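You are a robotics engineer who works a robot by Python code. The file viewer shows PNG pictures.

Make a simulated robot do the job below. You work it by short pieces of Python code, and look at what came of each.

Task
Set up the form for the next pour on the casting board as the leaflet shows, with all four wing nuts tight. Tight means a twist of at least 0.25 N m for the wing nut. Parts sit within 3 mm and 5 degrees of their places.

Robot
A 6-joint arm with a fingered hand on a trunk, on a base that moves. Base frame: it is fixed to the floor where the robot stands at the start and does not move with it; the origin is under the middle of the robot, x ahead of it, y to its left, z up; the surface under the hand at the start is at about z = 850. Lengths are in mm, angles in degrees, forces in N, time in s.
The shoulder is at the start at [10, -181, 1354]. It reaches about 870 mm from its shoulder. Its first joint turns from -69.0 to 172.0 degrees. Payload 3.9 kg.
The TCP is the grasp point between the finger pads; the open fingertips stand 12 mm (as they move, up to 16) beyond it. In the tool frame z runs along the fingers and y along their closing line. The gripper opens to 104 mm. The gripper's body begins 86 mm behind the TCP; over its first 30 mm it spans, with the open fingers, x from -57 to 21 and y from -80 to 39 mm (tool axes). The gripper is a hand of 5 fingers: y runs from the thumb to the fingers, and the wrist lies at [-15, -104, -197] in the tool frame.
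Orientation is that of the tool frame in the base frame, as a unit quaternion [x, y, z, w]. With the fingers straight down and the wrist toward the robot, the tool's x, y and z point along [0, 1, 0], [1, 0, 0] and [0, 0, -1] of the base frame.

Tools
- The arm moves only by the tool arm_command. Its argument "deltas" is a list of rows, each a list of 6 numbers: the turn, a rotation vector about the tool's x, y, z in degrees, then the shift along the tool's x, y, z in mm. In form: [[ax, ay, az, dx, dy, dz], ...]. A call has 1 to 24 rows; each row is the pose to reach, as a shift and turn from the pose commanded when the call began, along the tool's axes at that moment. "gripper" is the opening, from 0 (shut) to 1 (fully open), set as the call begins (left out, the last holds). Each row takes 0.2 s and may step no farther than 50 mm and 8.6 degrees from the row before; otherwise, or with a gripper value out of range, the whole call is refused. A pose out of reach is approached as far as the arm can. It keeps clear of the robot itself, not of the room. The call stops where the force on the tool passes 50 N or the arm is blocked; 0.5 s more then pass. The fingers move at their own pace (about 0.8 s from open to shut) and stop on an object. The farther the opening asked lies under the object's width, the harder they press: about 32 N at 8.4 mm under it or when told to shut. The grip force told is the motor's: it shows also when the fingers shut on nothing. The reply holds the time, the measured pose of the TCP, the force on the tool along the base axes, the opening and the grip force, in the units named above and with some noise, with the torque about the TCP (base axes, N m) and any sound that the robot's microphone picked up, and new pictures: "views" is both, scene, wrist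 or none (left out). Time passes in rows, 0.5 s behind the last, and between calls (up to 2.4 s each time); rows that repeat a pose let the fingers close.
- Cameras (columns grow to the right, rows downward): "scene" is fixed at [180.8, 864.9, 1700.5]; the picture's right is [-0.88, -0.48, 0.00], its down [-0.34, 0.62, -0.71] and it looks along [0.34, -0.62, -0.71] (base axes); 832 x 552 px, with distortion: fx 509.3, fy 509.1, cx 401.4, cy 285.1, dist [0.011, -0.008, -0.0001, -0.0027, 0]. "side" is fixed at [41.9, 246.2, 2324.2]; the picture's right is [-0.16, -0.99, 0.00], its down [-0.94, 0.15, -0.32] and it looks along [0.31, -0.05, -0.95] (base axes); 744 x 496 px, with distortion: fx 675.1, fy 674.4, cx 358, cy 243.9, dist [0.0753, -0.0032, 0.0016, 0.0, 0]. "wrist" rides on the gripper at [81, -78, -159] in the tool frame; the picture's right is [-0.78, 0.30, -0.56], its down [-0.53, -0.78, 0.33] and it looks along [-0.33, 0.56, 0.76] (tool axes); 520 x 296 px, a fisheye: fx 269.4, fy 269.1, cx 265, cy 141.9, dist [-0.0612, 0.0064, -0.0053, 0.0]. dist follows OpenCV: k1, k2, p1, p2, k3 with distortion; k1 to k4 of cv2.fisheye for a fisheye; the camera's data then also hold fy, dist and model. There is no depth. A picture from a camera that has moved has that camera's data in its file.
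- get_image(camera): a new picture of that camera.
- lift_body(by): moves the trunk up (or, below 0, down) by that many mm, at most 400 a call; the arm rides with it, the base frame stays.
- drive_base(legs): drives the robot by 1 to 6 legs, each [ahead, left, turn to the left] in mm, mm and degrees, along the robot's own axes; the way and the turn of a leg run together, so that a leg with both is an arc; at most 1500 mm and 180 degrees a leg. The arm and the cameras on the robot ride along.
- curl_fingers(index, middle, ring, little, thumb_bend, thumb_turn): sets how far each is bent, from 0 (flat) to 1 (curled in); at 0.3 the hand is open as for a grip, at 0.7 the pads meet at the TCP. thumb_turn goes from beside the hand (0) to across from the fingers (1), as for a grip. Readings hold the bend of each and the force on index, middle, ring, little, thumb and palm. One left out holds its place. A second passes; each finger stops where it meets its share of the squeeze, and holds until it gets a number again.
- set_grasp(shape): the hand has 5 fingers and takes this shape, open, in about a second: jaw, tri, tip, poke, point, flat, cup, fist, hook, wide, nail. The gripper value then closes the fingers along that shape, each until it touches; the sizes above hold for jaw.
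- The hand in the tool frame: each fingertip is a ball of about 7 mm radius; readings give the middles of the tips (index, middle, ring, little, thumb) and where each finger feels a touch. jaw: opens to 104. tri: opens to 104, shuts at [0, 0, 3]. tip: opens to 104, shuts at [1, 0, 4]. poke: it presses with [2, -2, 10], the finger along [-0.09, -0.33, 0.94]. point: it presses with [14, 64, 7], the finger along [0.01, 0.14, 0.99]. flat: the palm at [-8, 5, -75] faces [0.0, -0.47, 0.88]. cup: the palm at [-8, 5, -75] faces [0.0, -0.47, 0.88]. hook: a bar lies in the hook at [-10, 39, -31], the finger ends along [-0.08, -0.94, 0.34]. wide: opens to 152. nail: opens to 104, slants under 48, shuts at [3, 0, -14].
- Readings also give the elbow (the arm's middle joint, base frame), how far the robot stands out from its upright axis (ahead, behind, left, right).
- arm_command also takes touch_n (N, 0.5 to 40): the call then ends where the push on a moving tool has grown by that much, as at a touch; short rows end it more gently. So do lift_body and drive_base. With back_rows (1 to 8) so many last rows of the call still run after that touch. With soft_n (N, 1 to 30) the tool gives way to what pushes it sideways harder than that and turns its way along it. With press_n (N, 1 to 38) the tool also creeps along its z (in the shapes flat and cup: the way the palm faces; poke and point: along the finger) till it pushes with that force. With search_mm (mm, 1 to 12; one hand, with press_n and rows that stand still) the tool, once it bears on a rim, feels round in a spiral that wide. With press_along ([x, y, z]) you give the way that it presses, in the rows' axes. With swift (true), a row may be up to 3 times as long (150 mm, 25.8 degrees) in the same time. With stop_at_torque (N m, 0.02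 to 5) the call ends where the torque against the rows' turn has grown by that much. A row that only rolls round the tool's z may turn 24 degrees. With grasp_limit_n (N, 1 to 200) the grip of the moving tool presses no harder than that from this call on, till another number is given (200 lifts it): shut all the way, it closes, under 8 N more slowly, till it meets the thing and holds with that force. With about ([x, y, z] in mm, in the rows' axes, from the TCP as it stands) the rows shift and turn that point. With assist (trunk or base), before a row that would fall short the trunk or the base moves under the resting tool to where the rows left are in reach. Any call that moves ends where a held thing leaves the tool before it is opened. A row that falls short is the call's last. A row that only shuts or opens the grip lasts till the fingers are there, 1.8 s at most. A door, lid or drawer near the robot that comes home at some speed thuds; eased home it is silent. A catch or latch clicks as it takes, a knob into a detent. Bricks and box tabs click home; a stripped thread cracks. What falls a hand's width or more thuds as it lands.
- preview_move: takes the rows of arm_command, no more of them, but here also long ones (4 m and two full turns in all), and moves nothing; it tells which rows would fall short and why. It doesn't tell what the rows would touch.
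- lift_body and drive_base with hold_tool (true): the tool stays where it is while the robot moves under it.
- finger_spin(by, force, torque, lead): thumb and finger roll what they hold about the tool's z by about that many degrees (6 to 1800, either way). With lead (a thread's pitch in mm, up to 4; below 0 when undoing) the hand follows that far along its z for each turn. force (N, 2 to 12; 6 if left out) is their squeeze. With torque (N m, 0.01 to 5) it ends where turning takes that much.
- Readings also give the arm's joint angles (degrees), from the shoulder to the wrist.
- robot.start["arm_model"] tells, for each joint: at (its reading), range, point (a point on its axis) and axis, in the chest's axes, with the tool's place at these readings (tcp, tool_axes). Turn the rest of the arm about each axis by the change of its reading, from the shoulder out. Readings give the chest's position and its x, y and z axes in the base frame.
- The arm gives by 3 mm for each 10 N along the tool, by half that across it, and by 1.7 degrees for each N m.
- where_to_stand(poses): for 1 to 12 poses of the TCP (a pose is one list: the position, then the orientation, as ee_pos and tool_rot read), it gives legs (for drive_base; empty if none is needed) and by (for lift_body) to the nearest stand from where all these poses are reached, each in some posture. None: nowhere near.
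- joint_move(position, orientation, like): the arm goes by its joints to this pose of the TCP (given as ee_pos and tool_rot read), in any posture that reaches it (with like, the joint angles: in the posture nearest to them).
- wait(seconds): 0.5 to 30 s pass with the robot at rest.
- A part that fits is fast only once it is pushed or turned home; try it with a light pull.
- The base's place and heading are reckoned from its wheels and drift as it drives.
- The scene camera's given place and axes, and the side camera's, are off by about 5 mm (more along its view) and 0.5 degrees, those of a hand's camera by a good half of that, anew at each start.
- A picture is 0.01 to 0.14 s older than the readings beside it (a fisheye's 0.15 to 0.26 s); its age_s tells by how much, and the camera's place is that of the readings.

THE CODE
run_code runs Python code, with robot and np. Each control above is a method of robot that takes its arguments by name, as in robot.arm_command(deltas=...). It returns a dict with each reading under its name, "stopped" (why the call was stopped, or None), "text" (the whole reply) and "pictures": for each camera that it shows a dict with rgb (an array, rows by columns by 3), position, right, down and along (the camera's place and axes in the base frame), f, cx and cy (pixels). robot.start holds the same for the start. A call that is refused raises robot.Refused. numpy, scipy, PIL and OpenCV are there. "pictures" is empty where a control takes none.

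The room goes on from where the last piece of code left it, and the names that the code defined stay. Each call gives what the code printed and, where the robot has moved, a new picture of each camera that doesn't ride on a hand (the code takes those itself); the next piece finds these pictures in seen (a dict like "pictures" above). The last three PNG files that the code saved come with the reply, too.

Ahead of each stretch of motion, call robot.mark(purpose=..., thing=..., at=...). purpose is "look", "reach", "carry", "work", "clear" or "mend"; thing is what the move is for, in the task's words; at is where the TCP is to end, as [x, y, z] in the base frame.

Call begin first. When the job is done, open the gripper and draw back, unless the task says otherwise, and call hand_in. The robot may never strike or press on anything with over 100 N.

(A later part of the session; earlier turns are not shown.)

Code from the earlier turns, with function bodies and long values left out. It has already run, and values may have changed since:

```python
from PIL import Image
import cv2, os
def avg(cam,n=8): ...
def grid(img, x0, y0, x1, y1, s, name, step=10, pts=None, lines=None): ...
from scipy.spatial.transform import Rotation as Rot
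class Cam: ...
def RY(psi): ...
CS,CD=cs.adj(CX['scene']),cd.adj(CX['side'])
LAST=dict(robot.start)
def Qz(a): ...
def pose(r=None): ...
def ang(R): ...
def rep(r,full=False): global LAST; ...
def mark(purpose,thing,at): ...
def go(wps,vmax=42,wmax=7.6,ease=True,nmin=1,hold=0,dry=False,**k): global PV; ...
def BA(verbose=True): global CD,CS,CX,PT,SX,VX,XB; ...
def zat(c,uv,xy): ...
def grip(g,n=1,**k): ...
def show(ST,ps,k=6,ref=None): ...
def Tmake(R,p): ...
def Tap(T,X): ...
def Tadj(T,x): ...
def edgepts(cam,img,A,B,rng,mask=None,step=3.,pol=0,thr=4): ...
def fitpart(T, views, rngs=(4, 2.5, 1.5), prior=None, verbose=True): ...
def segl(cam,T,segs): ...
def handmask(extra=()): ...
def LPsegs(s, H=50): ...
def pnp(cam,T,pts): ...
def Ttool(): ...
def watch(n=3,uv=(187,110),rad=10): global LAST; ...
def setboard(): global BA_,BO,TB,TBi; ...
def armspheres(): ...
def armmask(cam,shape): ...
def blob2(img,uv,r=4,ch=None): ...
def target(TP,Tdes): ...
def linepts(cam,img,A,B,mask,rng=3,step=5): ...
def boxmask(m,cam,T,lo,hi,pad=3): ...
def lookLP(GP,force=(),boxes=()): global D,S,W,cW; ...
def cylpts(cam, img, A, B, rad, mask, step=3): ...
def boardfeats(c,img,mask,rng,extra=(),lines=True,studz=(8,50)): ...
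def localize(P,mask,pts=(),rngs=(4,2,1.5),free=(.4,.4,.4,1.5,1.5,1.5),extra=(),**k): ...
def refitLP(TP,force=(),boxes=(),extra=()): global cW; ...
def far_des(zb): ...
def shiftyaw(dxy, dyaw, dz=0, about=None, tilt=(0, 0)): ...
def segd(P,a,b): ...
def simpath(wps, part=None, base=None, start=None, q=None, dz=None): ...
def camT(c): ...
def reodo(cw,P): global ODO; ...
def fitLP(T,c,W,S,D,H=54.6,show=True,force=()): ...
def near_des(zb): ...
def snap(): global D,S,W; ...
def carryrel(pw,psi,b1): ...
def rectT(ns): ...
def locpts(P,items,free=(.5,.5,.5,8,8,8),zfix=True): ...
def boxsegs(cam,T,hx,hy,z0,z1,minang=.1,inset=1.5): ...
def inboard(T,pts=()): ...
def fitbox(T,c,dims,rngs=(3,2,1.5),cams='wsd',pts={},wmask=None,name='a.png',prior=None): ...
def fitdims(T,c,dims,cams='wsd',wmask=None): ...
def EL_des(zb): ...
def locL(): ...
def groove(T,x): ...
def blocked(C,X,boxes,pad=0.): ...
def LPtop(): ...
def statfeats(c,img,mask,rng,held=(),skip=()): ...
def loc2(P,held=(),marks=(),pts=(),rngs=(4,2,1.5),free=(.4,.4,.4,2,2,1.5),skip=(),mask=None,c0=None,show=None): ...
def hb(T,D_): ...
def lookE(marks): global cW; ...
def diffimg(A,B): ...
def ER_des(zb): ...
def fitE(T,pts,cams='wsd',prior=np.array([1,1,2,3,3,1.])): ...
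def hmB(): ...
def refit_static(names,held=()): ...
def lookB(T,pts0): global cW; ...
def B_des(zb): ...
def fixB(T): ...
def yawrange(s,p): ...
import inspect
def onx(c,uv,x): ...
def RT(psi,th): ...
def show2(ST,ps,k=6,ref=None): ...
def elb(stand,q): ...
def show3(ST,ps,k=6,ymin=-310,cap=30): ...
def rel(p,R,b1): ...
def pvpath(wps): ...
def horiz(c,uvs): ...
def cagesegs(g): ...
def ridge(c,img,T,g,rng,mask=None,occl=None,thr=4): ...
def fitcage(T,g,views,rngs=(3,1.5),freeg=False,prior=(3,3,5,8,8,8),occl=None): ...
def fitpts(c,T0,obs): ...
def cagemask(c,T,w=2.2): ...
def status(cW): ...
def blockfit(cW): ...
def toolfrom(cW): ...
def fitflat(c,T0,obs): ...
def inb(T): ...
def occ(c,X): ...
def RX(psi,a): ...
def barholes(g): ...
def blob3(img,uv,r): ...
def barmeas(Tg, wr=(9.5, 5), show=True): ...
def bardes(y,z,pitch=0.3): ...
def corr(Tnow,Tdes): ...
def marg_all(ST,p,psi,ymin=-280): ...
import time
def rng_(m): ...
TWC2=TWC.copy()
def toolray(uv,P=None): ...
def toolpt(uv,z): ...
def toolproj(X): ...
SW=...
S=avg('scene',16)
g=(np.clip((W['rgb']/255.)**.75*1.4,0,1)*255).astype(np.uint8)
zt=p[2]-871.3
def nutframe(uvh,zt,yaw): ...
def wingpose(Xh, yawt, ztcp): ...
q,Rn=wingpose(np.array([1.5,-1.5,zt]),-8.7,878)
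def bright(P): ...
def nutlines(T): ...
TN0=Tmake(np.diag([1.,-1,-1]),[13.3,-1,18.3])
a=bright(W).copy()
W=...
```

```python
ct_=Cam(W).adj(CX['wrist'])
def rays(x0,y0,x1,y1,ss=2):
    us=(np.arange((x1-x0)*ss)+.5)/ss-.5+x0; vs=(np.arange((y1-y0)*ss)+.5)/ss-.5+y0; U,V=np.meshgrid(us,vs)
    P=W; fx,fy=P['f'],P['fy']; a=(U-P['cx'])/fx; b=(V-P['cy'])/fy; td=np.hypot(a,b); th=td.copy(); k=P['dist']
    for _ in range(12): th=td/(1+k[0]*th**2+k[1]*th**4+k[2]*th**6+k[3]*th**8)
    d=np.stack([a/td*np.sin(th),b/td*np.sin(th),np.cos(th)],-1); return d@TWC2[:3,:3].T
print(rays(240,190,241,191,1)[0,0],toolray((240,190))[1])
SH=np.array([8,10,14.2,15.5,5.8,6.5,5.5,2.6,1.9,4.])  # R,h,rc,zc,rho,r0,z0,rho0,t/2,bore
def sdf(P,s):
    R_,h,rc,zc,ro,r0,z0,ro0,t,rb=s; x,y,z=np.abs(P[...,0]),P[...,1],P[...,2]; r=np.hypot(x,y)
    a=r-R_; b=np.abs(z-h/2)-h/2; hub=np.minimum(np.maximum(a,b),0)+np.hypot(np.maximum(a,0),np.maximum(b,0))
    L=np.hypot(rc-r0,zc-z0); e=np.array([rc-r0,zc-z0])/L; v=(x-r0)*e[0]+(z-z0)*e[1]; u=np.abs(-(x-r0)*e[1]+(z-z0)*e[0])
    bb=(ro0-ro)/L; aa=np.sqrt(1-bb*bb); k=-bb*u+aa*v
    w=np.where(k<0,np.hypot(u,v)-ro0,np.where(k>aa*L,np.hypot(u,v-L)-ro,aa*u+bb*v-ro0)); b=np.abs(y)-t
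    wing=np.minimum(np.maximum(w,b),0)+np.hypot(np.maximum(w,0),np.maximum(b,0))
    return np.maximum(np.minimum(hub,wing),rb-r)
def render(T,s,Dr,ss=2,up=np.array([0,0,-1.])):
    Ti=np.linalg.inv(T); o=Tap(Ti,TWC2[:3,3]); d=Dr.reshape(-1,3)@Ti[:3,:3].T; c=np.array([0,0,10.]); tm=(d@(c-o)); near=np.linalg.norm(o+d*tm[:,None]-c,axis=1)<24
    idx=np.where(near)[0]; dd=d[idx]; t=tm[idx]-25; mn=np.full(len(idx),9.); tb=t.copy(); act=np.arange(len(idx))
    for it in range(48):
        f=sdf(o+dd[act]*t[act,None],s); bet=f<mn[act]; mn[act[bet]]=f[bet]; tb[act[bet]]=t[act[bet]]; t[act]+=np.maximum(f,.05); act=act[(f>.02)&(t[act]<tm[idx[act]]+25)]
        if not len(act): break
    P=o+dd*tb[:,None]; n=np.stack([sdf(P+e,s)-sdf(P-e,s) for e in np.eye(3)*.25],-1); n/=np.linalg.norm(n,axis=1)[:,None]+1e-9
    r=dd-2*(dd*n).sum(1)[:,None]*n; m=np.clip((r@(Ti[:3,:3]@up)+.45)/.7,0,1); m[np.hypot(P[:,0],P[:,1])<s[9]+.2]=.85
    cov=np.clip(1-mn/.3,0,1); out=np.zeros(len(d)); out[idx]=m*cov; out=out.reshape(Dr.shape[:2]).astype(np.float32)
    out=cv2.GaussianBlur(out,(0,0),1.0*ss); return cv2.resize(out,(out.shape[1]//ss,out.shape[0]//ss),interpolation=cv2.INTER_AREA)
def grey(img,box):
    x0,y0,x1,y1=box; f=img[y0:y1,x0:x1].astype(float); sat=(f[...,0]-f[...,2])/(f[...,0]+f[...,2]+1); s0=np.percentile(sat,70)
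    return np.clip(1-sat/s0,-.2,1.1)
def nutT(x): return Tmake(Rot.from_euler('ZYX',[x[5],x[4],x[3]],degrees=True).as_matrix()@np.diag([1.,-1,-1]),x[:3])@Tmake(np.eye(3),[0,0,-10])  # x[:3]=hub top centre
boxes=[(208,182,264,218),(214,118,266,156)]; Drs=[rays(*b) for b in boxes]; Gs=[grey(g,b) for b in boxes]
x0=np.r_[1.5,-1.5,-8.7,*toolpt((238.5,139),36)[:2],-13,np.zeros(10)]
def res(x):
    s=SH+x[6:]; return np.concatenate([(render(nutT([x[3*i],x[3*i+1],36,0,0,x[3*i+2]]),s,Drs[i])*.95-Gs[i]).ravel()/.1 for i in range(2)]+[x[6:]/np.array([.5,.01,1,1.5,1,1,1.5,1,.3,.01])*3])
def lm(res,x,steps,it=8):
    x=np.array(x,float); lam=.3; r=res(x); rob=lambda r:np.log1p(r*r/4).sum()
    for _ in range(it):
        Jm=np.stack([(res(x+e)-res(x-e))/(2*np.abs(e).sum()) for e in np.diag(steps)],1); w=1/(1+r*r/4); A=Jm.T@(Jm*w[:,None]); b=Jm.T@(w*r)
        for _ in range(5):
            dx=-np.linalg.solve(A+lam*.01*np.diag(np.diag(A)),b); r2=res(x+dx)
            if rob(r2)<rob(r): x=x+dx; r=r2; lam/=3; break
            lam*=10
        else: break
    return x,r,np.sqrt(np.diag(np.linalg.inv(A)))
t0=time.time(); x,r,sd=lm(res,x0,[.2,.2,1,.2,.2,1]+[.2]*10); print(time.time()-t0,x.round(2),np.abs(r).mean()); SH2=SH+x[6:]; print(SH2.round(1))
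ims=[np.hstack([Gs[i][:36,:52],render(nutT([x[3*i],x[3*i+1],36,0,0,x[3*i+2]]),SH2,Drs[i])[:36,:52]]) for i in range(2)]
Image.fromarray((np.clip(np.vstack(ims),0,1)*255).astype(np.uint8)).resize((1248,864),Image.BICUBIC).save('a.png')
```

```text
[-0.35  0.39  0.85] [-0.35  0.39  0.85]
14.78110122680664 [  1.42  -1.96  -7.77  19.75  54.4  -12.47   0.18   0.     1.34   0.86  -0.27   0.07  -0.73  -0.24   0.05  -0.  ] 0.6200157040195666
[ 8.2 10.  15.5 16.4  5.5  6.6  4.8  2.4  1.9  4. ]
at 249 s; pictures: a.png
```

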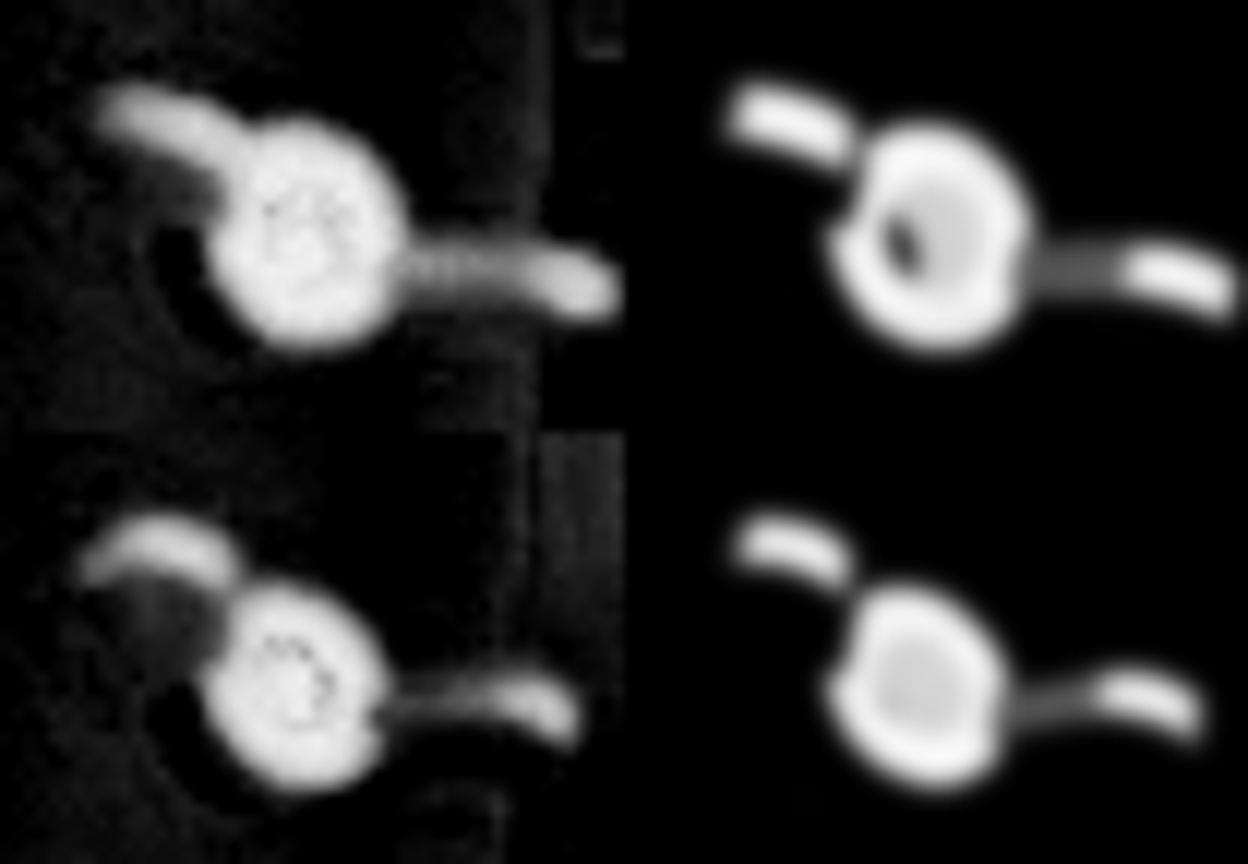

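```python
src=inspect.getsource(render).replace('+.45)/.7','+.72)/.95'); exec(src)
x,r,sd=lm(res,x,[.2,.2,1,.2,.2,1]+[.2]*10,4); SH2=SH+x[6:]; print(x.round(2),np.abs(r).mean(),SH2.round(1))
BOX=(208,162,274,208); DR=rays(*BOX)
def fingmask():
    m=np.zeros((296,520),np.uint8)
    cv2.fillPoly(m,[np.array([(246.5,187),(249,176),(256,160),(280,160),(280,186),(268,188.5),(260,189)],np.int32)],1)
    cv2.fillPoly(m,[np.array([(242,200),(245,194),(250,191.5),(260,193),(268,195),(280,194),(280,225),(241,225)],np.int32)],1)
    return m[BOX[1]:BOX[3],BOX[0]:BOX[2]]==0
def nutfit(img,x0,pinch,pn=(-13.3,0,13.5),G_=None,up=(0,0,-1.),wt=None):
    Gd=grey(img,BOX) if G_ is None else G_; M=fingmask() if wt is None else wt
    def f(x):
        T=nutT(x); q=Tap(np.linalg.inv(T),np.array(pinch))-pn
        return np.r_[((render(T,SH2,DR,up=np.array(up))*.95-Gd)*M).ravel()/.2,q/np.array([.7,.2,.7])]
    x,r,sd=lm(f,x0,[.2,.2,.2,1,1,1],10); T=nutT(x)
    print('hubtop',x[:3].round(1),'roll,pitch,yaw',x[3:].round(1),'sd',sd.round(1),'pinch in nut',Tap(np.linalg.inv(T),np.array(pinch)).round(1),'base',T[:3,3].round(1),'cost',np.log1p(r*r/4).sum().round(1))
    im=np.hstack([Gd*(.4+.6*M),render(T,SH2,DR,up=np.array(up))]); Image.fromarray((np.clip(im,0,1)*255).astype(np.uint8)).resize((im.shape[1]*11,im.shape[0]*11),Image.BICUBIC).save('n.png')
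    return x
xa=nutfit(a,[13.3,-1,7,0,0,0],(1.3,-.4,4.5))
for r0 in (0,15):
    xb=nutfit(bright(W),[13.3,-1,7,r0,0,0],(.45,-.4,3.4))
```

```text
[  1.44  -2.    -7.72  19.75  54.34 -12.42   0.14   0.     1.15   1.03  -0.27   0.66  -0.16  -0.4    0.02  -0.  ] 0.6096255237844171 [ 8.1 10.  15.3 16.5  5.5  7.2  5.3  2.2  1.9  4. ]
hubtop [14.3 -1.1  6.4] roll,pitch,yaw [ 1.3  4.3 -4.7] sd [0.1 0.1 0.2 0.5 0.5 0.3] pinch in nut [-12.9   0.5  12.8] base [15.1 -1.4 16.3] cost 83.2
hubtop [12.  -1.8  7.9] roll,pitch,yaw [ 4.6 -3.3 -7.6] sd [0.1 0.1 0.3 0.4 0.5 0.3] pinch in nut [-11.9   0.4  13.8] base [11.4 -2.6 17.8] cost 151.3
hubtop [12.7 -2.6  6.8] roll,pitch,yaw [13.1 -1.  -8. ] sd [0.1 0.1 0.2 0.4 0.6 0.4] pinch in nut [-12.5   0.2  13.2] base [12.2 -4.9 16.5] cost 193.7
at 249 s; pictures: n.png
```

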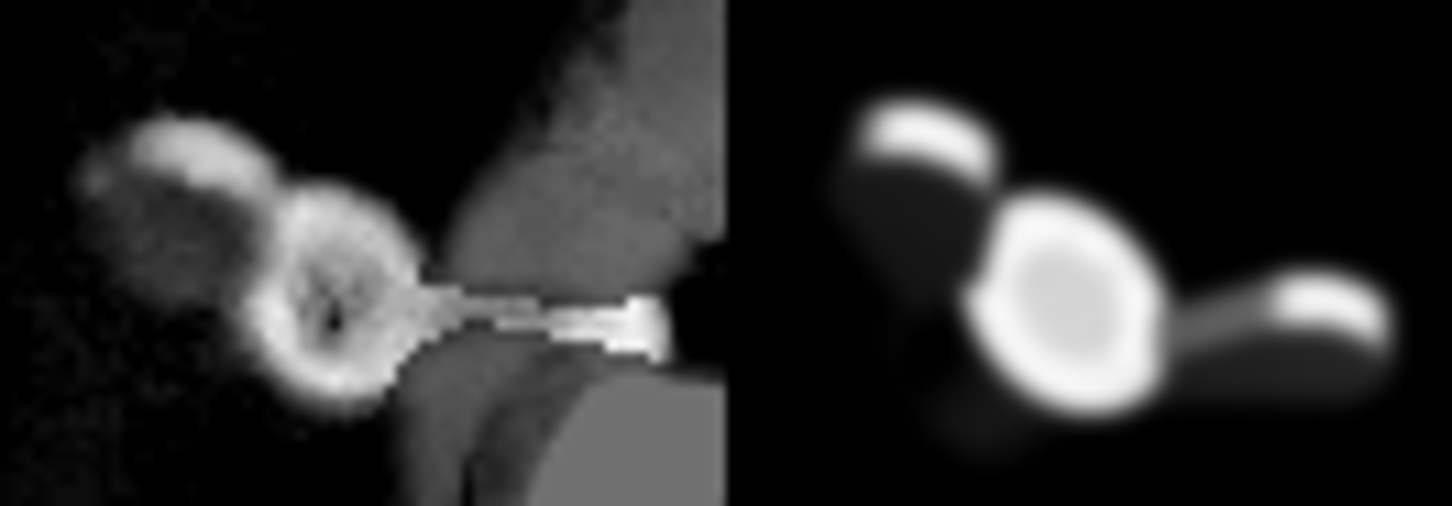

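```python
def nutlines(T,s=None):
    s=SH2 if s is None else s; R_,h,rc,zc,ro,r0,z0,ro0,t,rb=s
    th=np.linspace(0,2*np.pi,25); L=[np.c_[r*np.cos(th),r*np.sin(th),np.full(25,z)] for r,z in [(R_,10),(4,10),(R_,0)]]
    a=np.radians(np.linspace(160,-52,14)); pr=np.vstack([(6.3,10),np.c_[rc+ro*np.cos(a),zc+ro*np.sin(a)],(8.6,3.6)])
    for k in (1,-1):
        for y in (t,-t): L.append(np.c_[k*pr[:,0],np.full(len(pr),y),pr[:,1]])
    return [Tap(T,l) for l in L]
W=avg('wrist',24); f=W['rgb'].astype(float); sub=f[162:208,208:274]; lo,hi=np.percentile(sub,1),np.percentile(sub,99.5); E_=np.clip((f-lo)/(hi-lo),0,1); E_=(E_*255).astype(np.uint8)
grid(E_,208,162,274,208,16,'a.png')
grid(E_,208,162,274,208,16,'b.png',lines=[toolproj(l) for l in nutlines(nutT([12,-1.8,7.9,4.6,-3.3,-7.6]))])
grid(E_,208,162,274,208,16,'c.png',lines=[toolproj(l) for l in nutlines(nutT([12.7,-2.6,6.8,13.1,-1,-8]))])
```

```text
at 249 s; pictures: a.png, b.png, c.png
```

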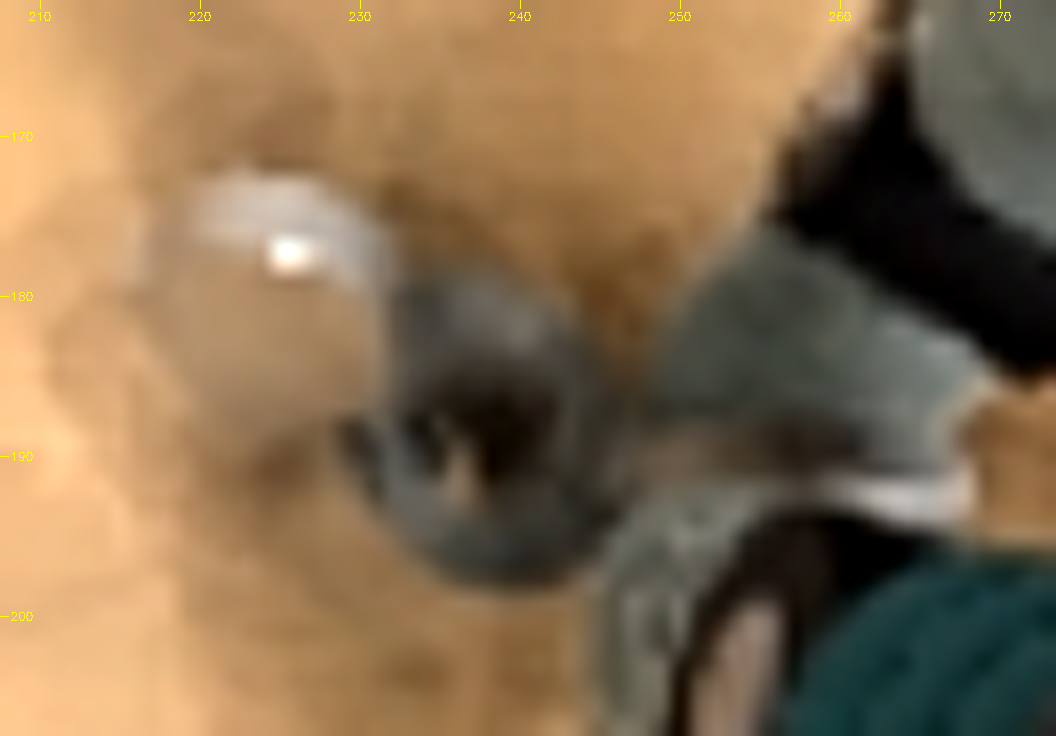

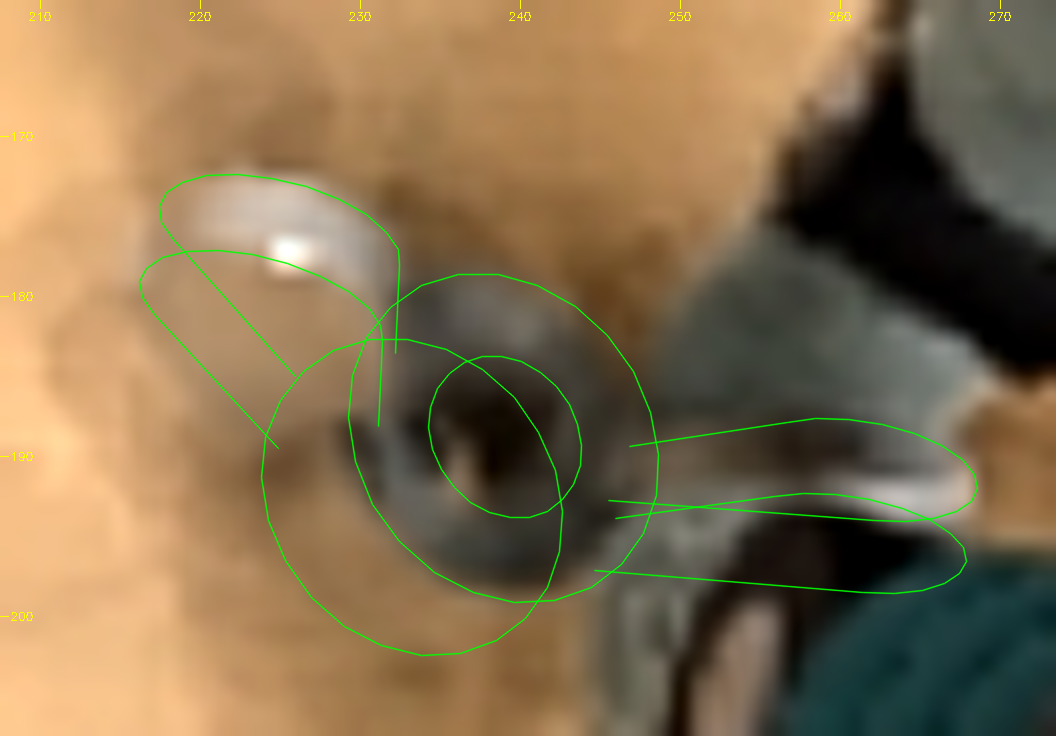

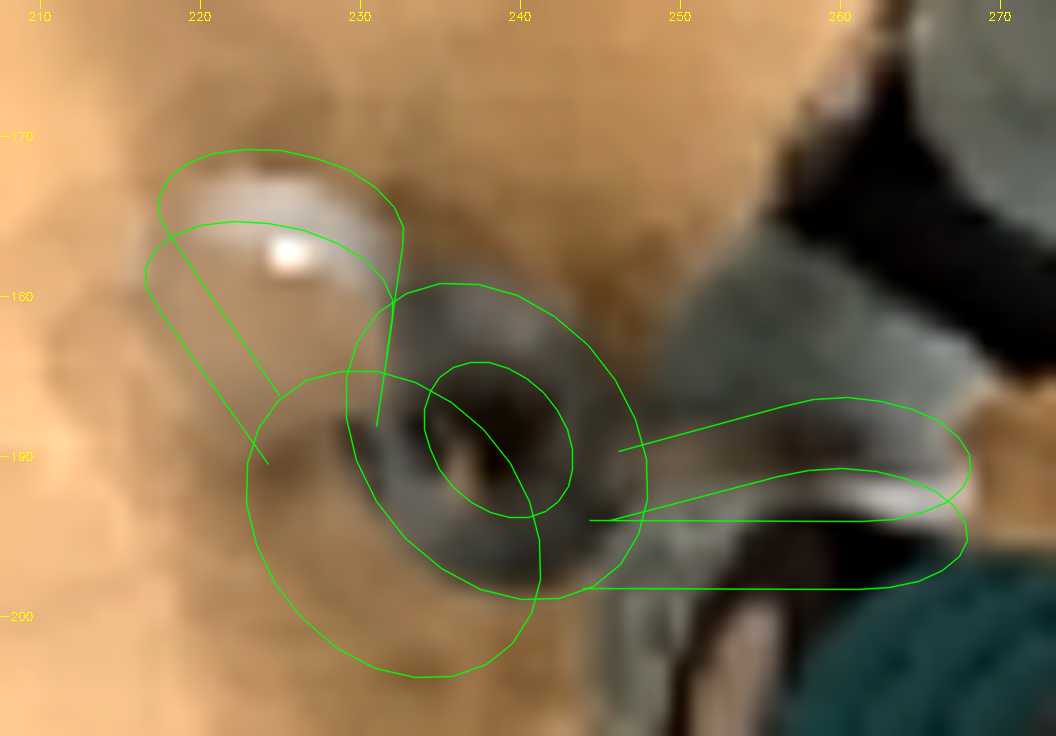

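```python
XN=np.array([12.7,-1.7,7.9,5.5,-3.5,-7.6])
def nutpose(base,psi,XN):
    # tool pose that puts the nut's base centre at 'base' (encoder height), nut upright
    T=nutT(XN); Rt=Rot.from_euler('YX',[XN[4],XN[3]],degrees=True).as_matrix(); Rz=Qz(XN[5])
    R=RY(psi)@(Rz@Rt@Rz.T).T; return np.array(base,float)-R@T[:3,3],R
DZ=3.4
s=SW['sFL']; mark('carry','wing nut',s+[0,0,20])
p,R=pose(); hov=nutpose(s+[0,0,DZ+14],70,XN); print(hov[0],ang(hov[1]),(hov[1]@nutT(XN)[:3,2]).round(3))
go([(p+[0,0,16],R),((428,-88,940),-92),((455,-10,985),-50)],vmax=26,ease=False)
print(LAST.get('touch'))
go([((490,90,992),-5),((525,200,992),42),hov],hold=3,ease=True,wmax=7.8)
print(LAST.get('touch'),LAST['finger forces']); snap()
Image.fromarray(W['rgb']).resize((1560,888),Image.BICUBIC).save('w.png')
```

```text
[548.86 251.64 976.7 ] [70.29  6.12  2.25] [-0. -0.  1.]
t 251.4 stop None p [455.9  -8.5 987.4] ypr [-50.17  -0.11  -0.04] F [-0.3, 0.3, 0.2] M [0.0, -0.03, 0.01] gap 0.0 gf 13.9 q [11, 35, 0, 95, -2, -98, 75]
[[1.7, 1.0, 4.1], None, None, None, [1.2, -2.4, 3.1]]
t 256.1 stop None p [548.6 252.6 975.9] ypr [70.32  5.96  2.09] F [-0.2, -1.1, -1.1] M [-0.01, 0.01, -0.01] gap 0.0 gf 13.7 q [51, 22, 0, 45, 50, -77, -56]
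[[1.7, 0.7, 3.6], None, None, None, [0.0, -3.1, 2.7]] [12.2, 0.0, 0.1, 0.0, 12.4, 0.0]
at 256 s; pictures: scene, side, w.png
```

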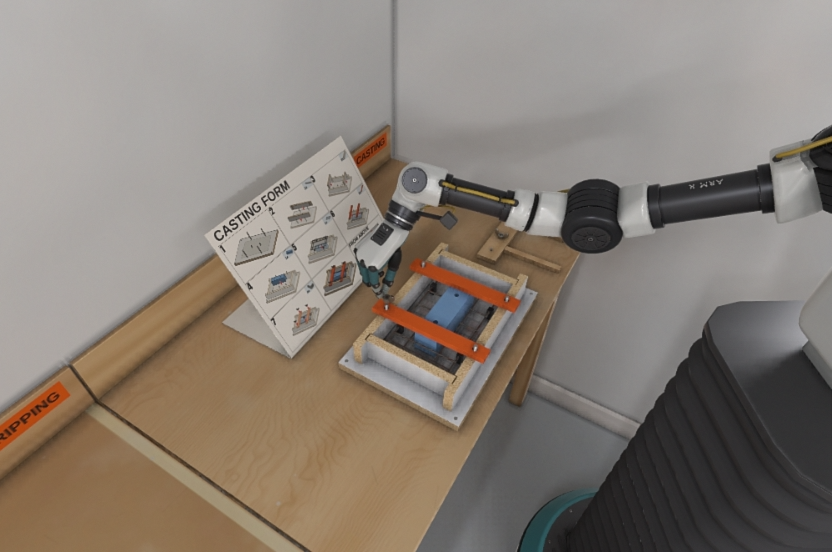

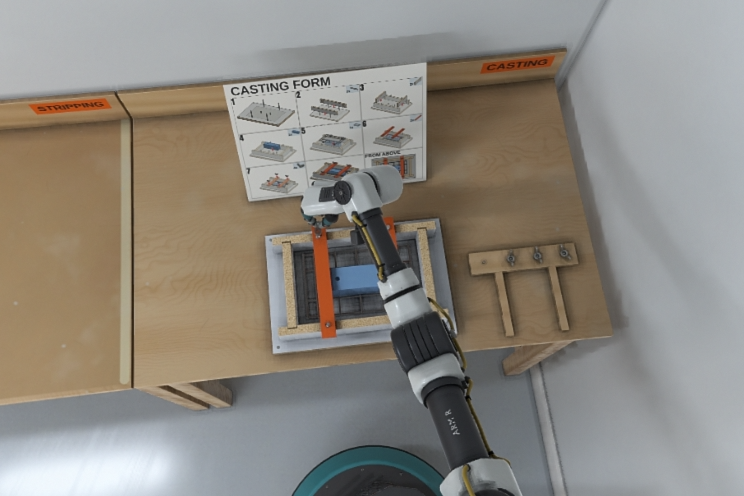

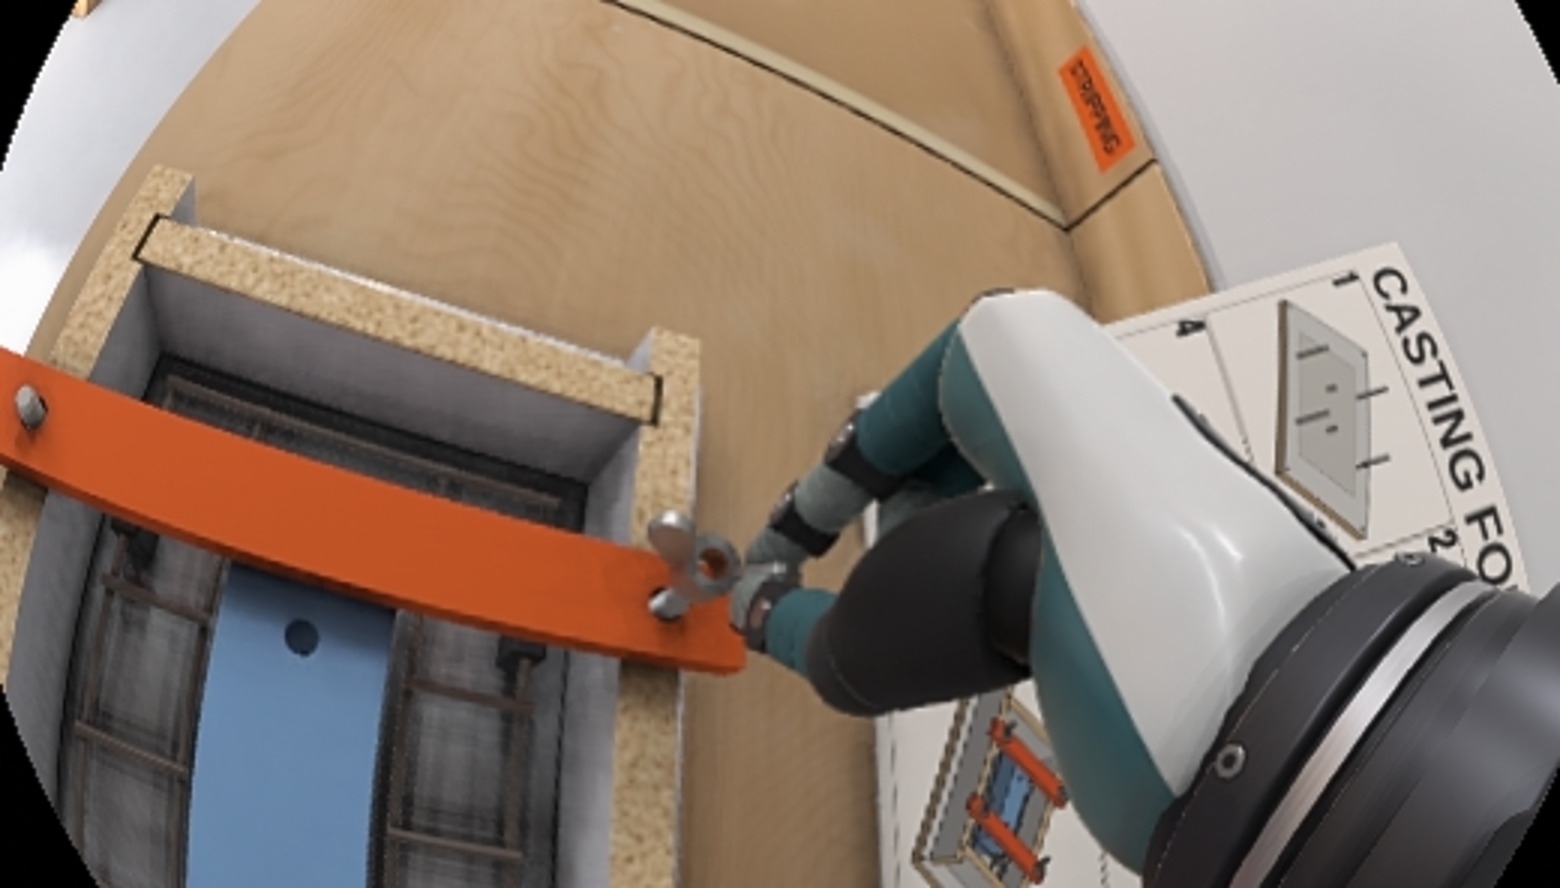

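```python
W=avg('wrist',16)
def NM(): return handmask([[(212,166),(250,166),(250,208),(212,208)]])
cW=loc2(W,mask=NM(),rngs=(7,3,1.5),free=(.4,.4,.4,4,4,2)); reodo(cW,W)
def tool2(cW): return camT(cW)@np.linalg.inv(TWC2)
def circ(C,r): th=np.linspace(0,2*np.pi,25); return C+np.c_[r*np.cos(th),r*np.sin(th),0*th]
def enh(P,box):
    f=P['rgb'].astype(float); sub=f[box[1]:box[3],box[0]:box[2]]; lo,hi=np.percentile(sub,.5),np.percentile(sub,99.7); return (np.clip((f-lo)/(hi-lo),0,1)**.85*255).astype(np.uint8)
def nutview(k,XN,box=(204,162,276,216)):
    Tt=tool2(cW); T=Tt@nutT(XN); print('nut base - stud tip',(T[:3,3]-SW[k]).round(1),'axis',T[:3,2].round(3),'tcp',Tt[:3,3].round(1),pose()[0])
    L=[cW.proj(l) for l in nutlines(T)]+[cW.proj(circ(SW[k],3)),cW.proj(circ(SW[k]-[0,0,10.2],4.8))]
    grid(enh(W,box),*box,16,'a.png'); grid(enh(W,box),*box,16,'b.png',lines=L); return T
T=nutview('sFL',XN)
grid(enh(S,(360,270,410,320)),360,270,410,320,20,'c.png',lines=[CS.proj(l) for l in nutlines(T)])
```

```text
loc n 363 adj [-0.09 -0.81  0.12 -4.31  0.64 -2.61] med 0.53 pts []
ODO [-7.45 -5.74 -0.63] dz 0.91
nut base - stud tip [-1.2  1.4 12.7] axis [-0.01 -0.    1.  ] tcp [547.4 253.  972.1] [546.18 251.17 975.9 ]
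at 256 s; pictures: a.png, b.png, c.png
```

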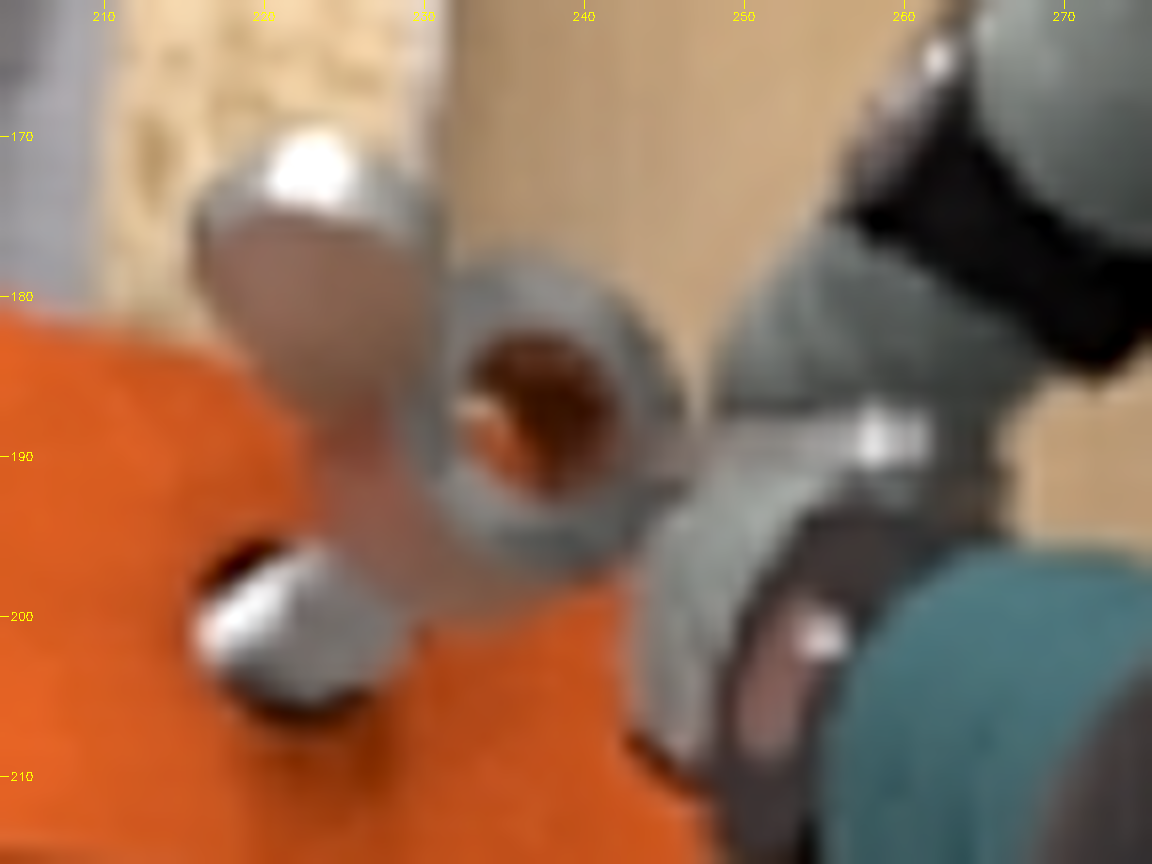

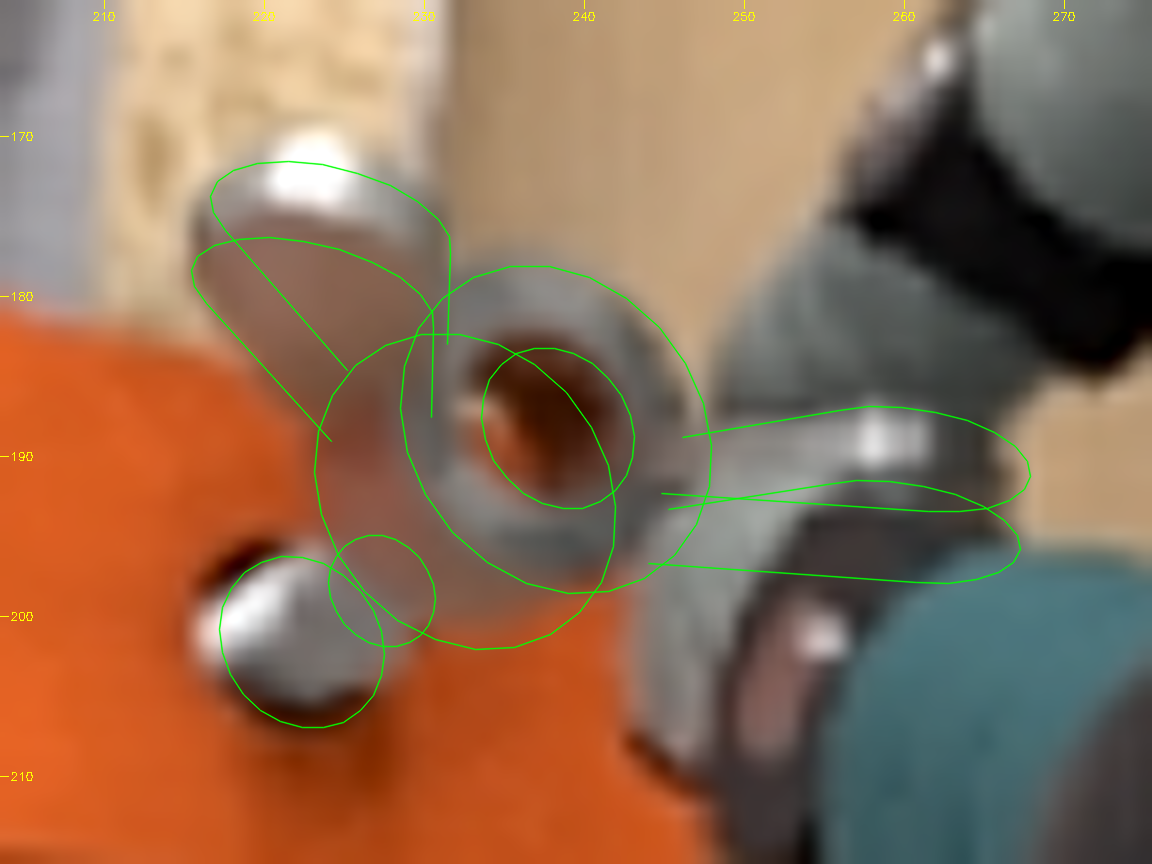

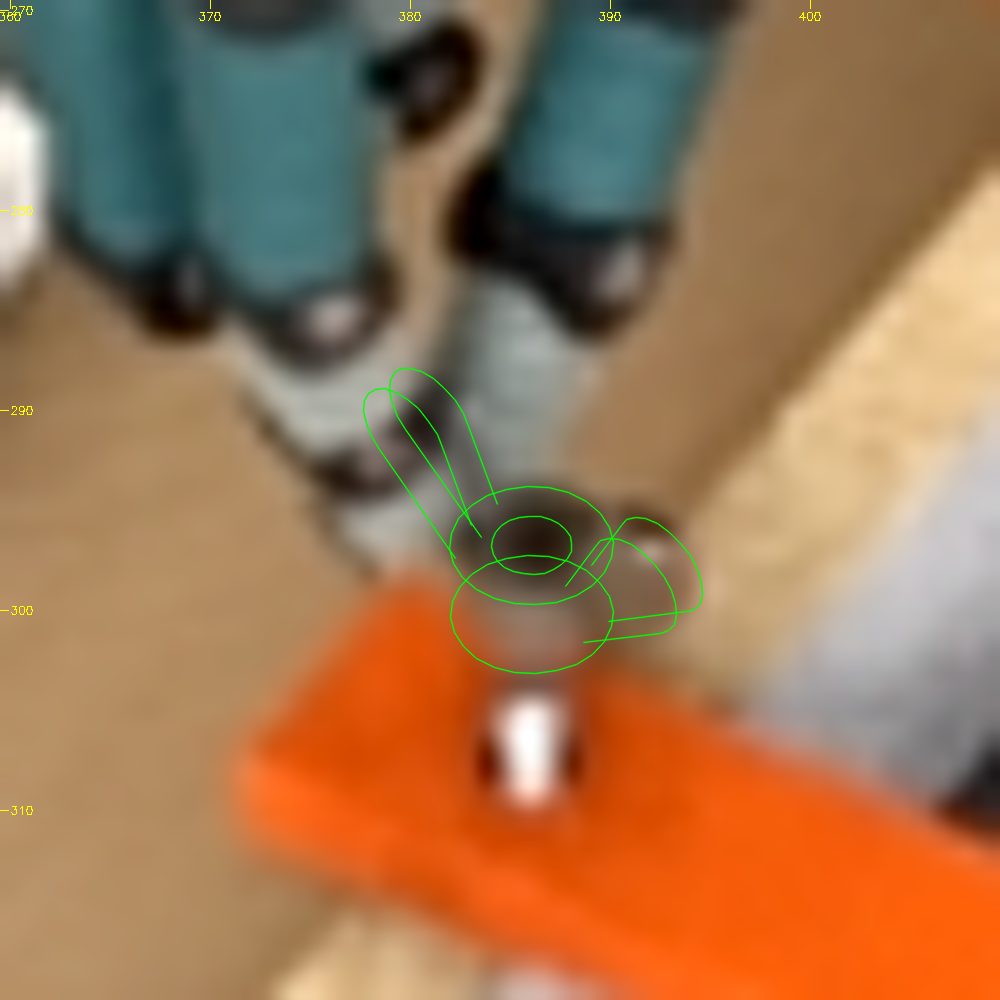

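```python
XN[:3]=toolpt((237.3,187.2),7.9); print(XN)
def studerr(k,XN,duv=(0,0)):
    Tt=tool2(cW); T=Tt@nutT(XN); u=cW.proj(SW[k]); st=cW.onz(u+np.array(duv),SW[k][2]); return T[:3,3]-st
e=studerr('sFL',XN,(-.6,-.4)); print(e)
p,R=pose(); go([(p-[e[0],e[1],4],R),(p-[e[0],e[1],e[2]-2.5],R)],vmax=3,hold=3)
W=avg('wrist',16); S=avg('scene',12)
cW=loc2(W,mask=NM(),rngs=(5,3,1.5),free=(.4,.4,.4,3,3,2))
T=nutview('sFL',XN)
grid(enh(S,(360,270,410,320)),360,270,410,320,20,'c.png',lines=[CS.proj(l) for l in nutlines(T)[:3]]+[CS.proj(circ(SW['sFL']-[0,0,10.2],4.8))])
```

```text
[13.8  -1.42  7.9   5.5  -3.5  -7.6 ]
[-1.64  1.78 12.75]
t 257.8 stop None p [547.4 248.4 966.5] ypr [70.1   5.97  2.07] F [-0.4, 0.5, -0.3] M [0.01, 0.01, 0.0] gap 0.0 gf 13.9 q [52, 22, 0, 42, 50, -76, -58]
loc n 348 adj [-0.18 -0.43  0.13 -1.31  0.21 -0.97] med 0.51 pts []
nut base - stud tip [-1.6  0.3  3.7] axis [-0.01 -0.    1.  ] tcp [548.1 251.2 963. ] [547.35 248.36 966.5 ]
at 258 s; pictures: scene, side, a.png, b.png, c.png
```

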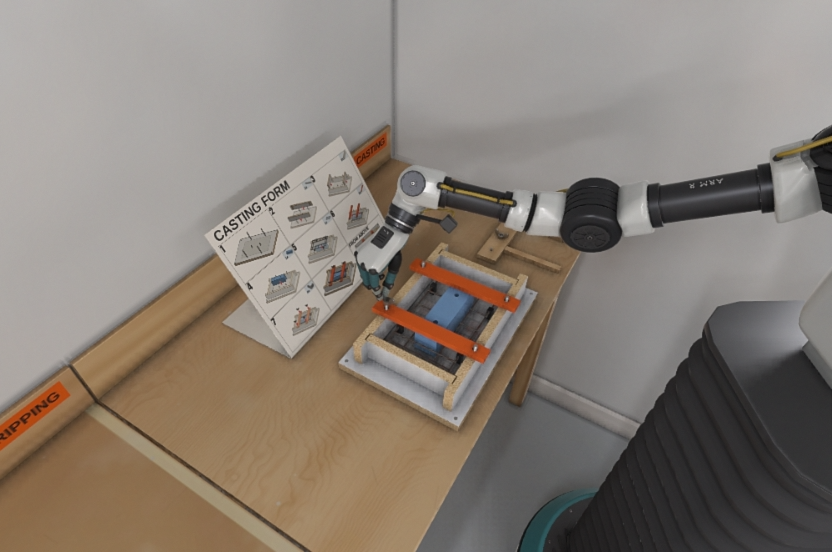

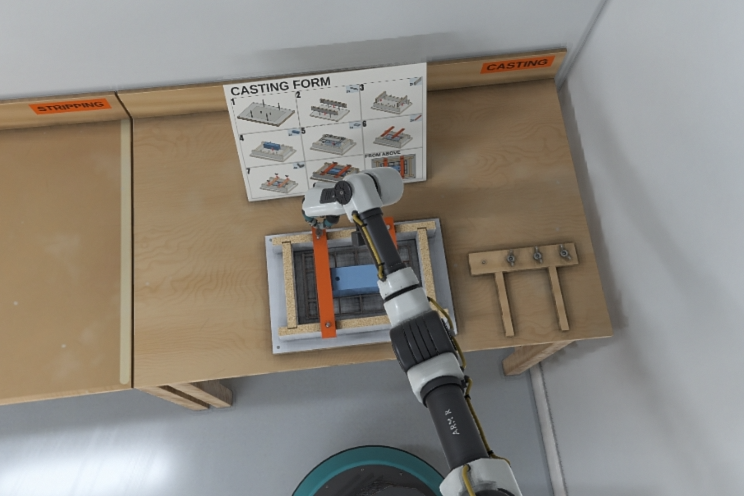

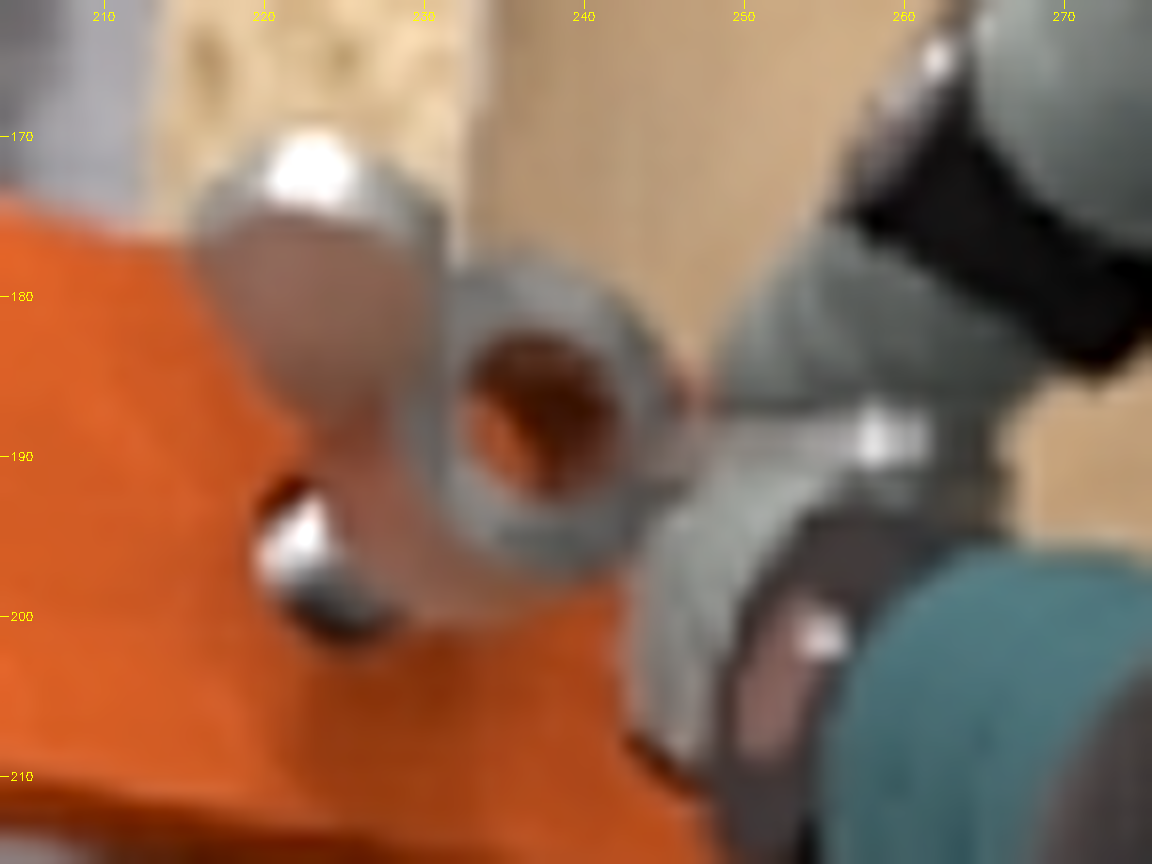

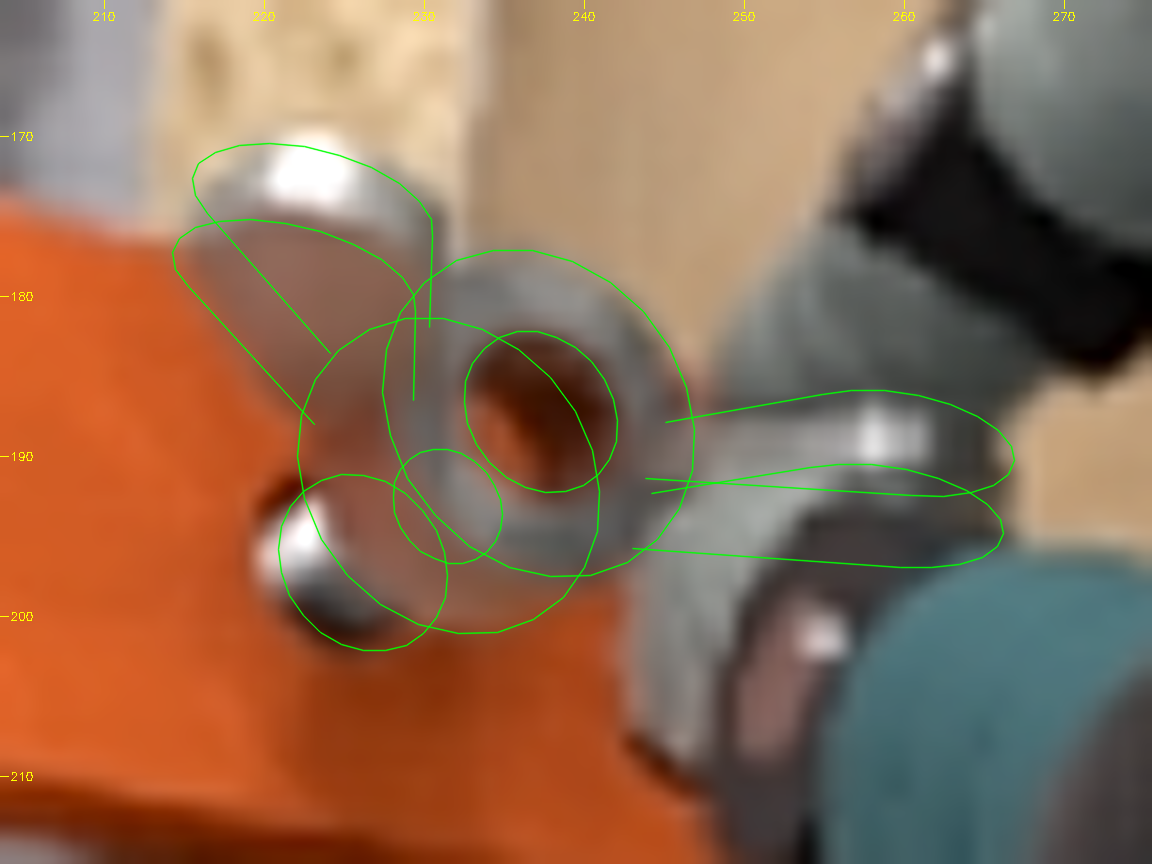

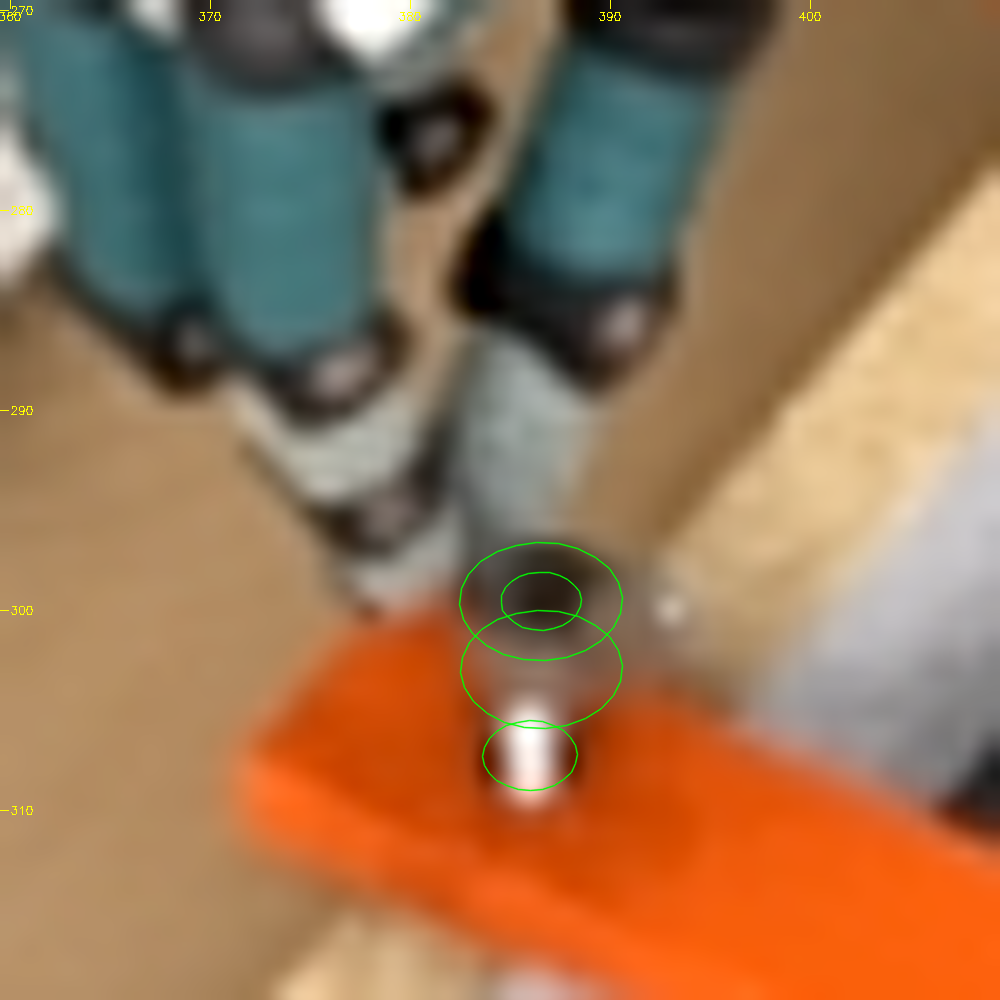

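```python
mark('work','wing nut',pose()[0]-[0,0,6])
W0=W; p,R=pose(); go([(p+[.9,.1,-2],R),(p+[.9,.1,-6.3],R)],vmax=1.2,ease=False,hold=2,touch_n=2.5)
print(LAST.get('touch'),LAST.get('mean force'),LAST.get('sound'))
W=avg('wrist',16); S=avg('scene',12)
cW=loc2(W,mask=NM(),rngs=(5,3,1.5),free=(.4,.4,.4,3,3,2))
T=nutview('sFL',XN)
grid(enh(S,(360,270,410,320)),360,270,410,320,20,'c.png',lines=[CS.proj(l) for l in nutlines(T)[:3]]+[CS.proj(circ(SW['sFL']-[0,0,10.2],4.8))])
```

```text
t 259.6 stop None p [547.5 247.1 960.1] ypr [70.1   5.97  2.07] F [1.8, 0.3, 0.6] M [0.0, -0.01, -0.01] gap 0.0 gf 14.4 q [53, 22, 0, 40, 51, -75, -59]
[[0.5, 1.0, 4.4], None, None, None, [0.3, -1.7, 2.7]] [0.89, 0.45, 1.0] None
loc n 348 adj [-0.17 -0.41  0.14 -1.46  0.94 -1.03] med 0.45 pts []
nut base - stud tip [-0.9 -0.5 -2.2] axis [-0.01 -0.    1.  ] tcp [548.7 250.5 957.1] [547.54 247.06 960.1 ]
at 260 s; pictures: scene, side, a.png, b.png, c.png
```

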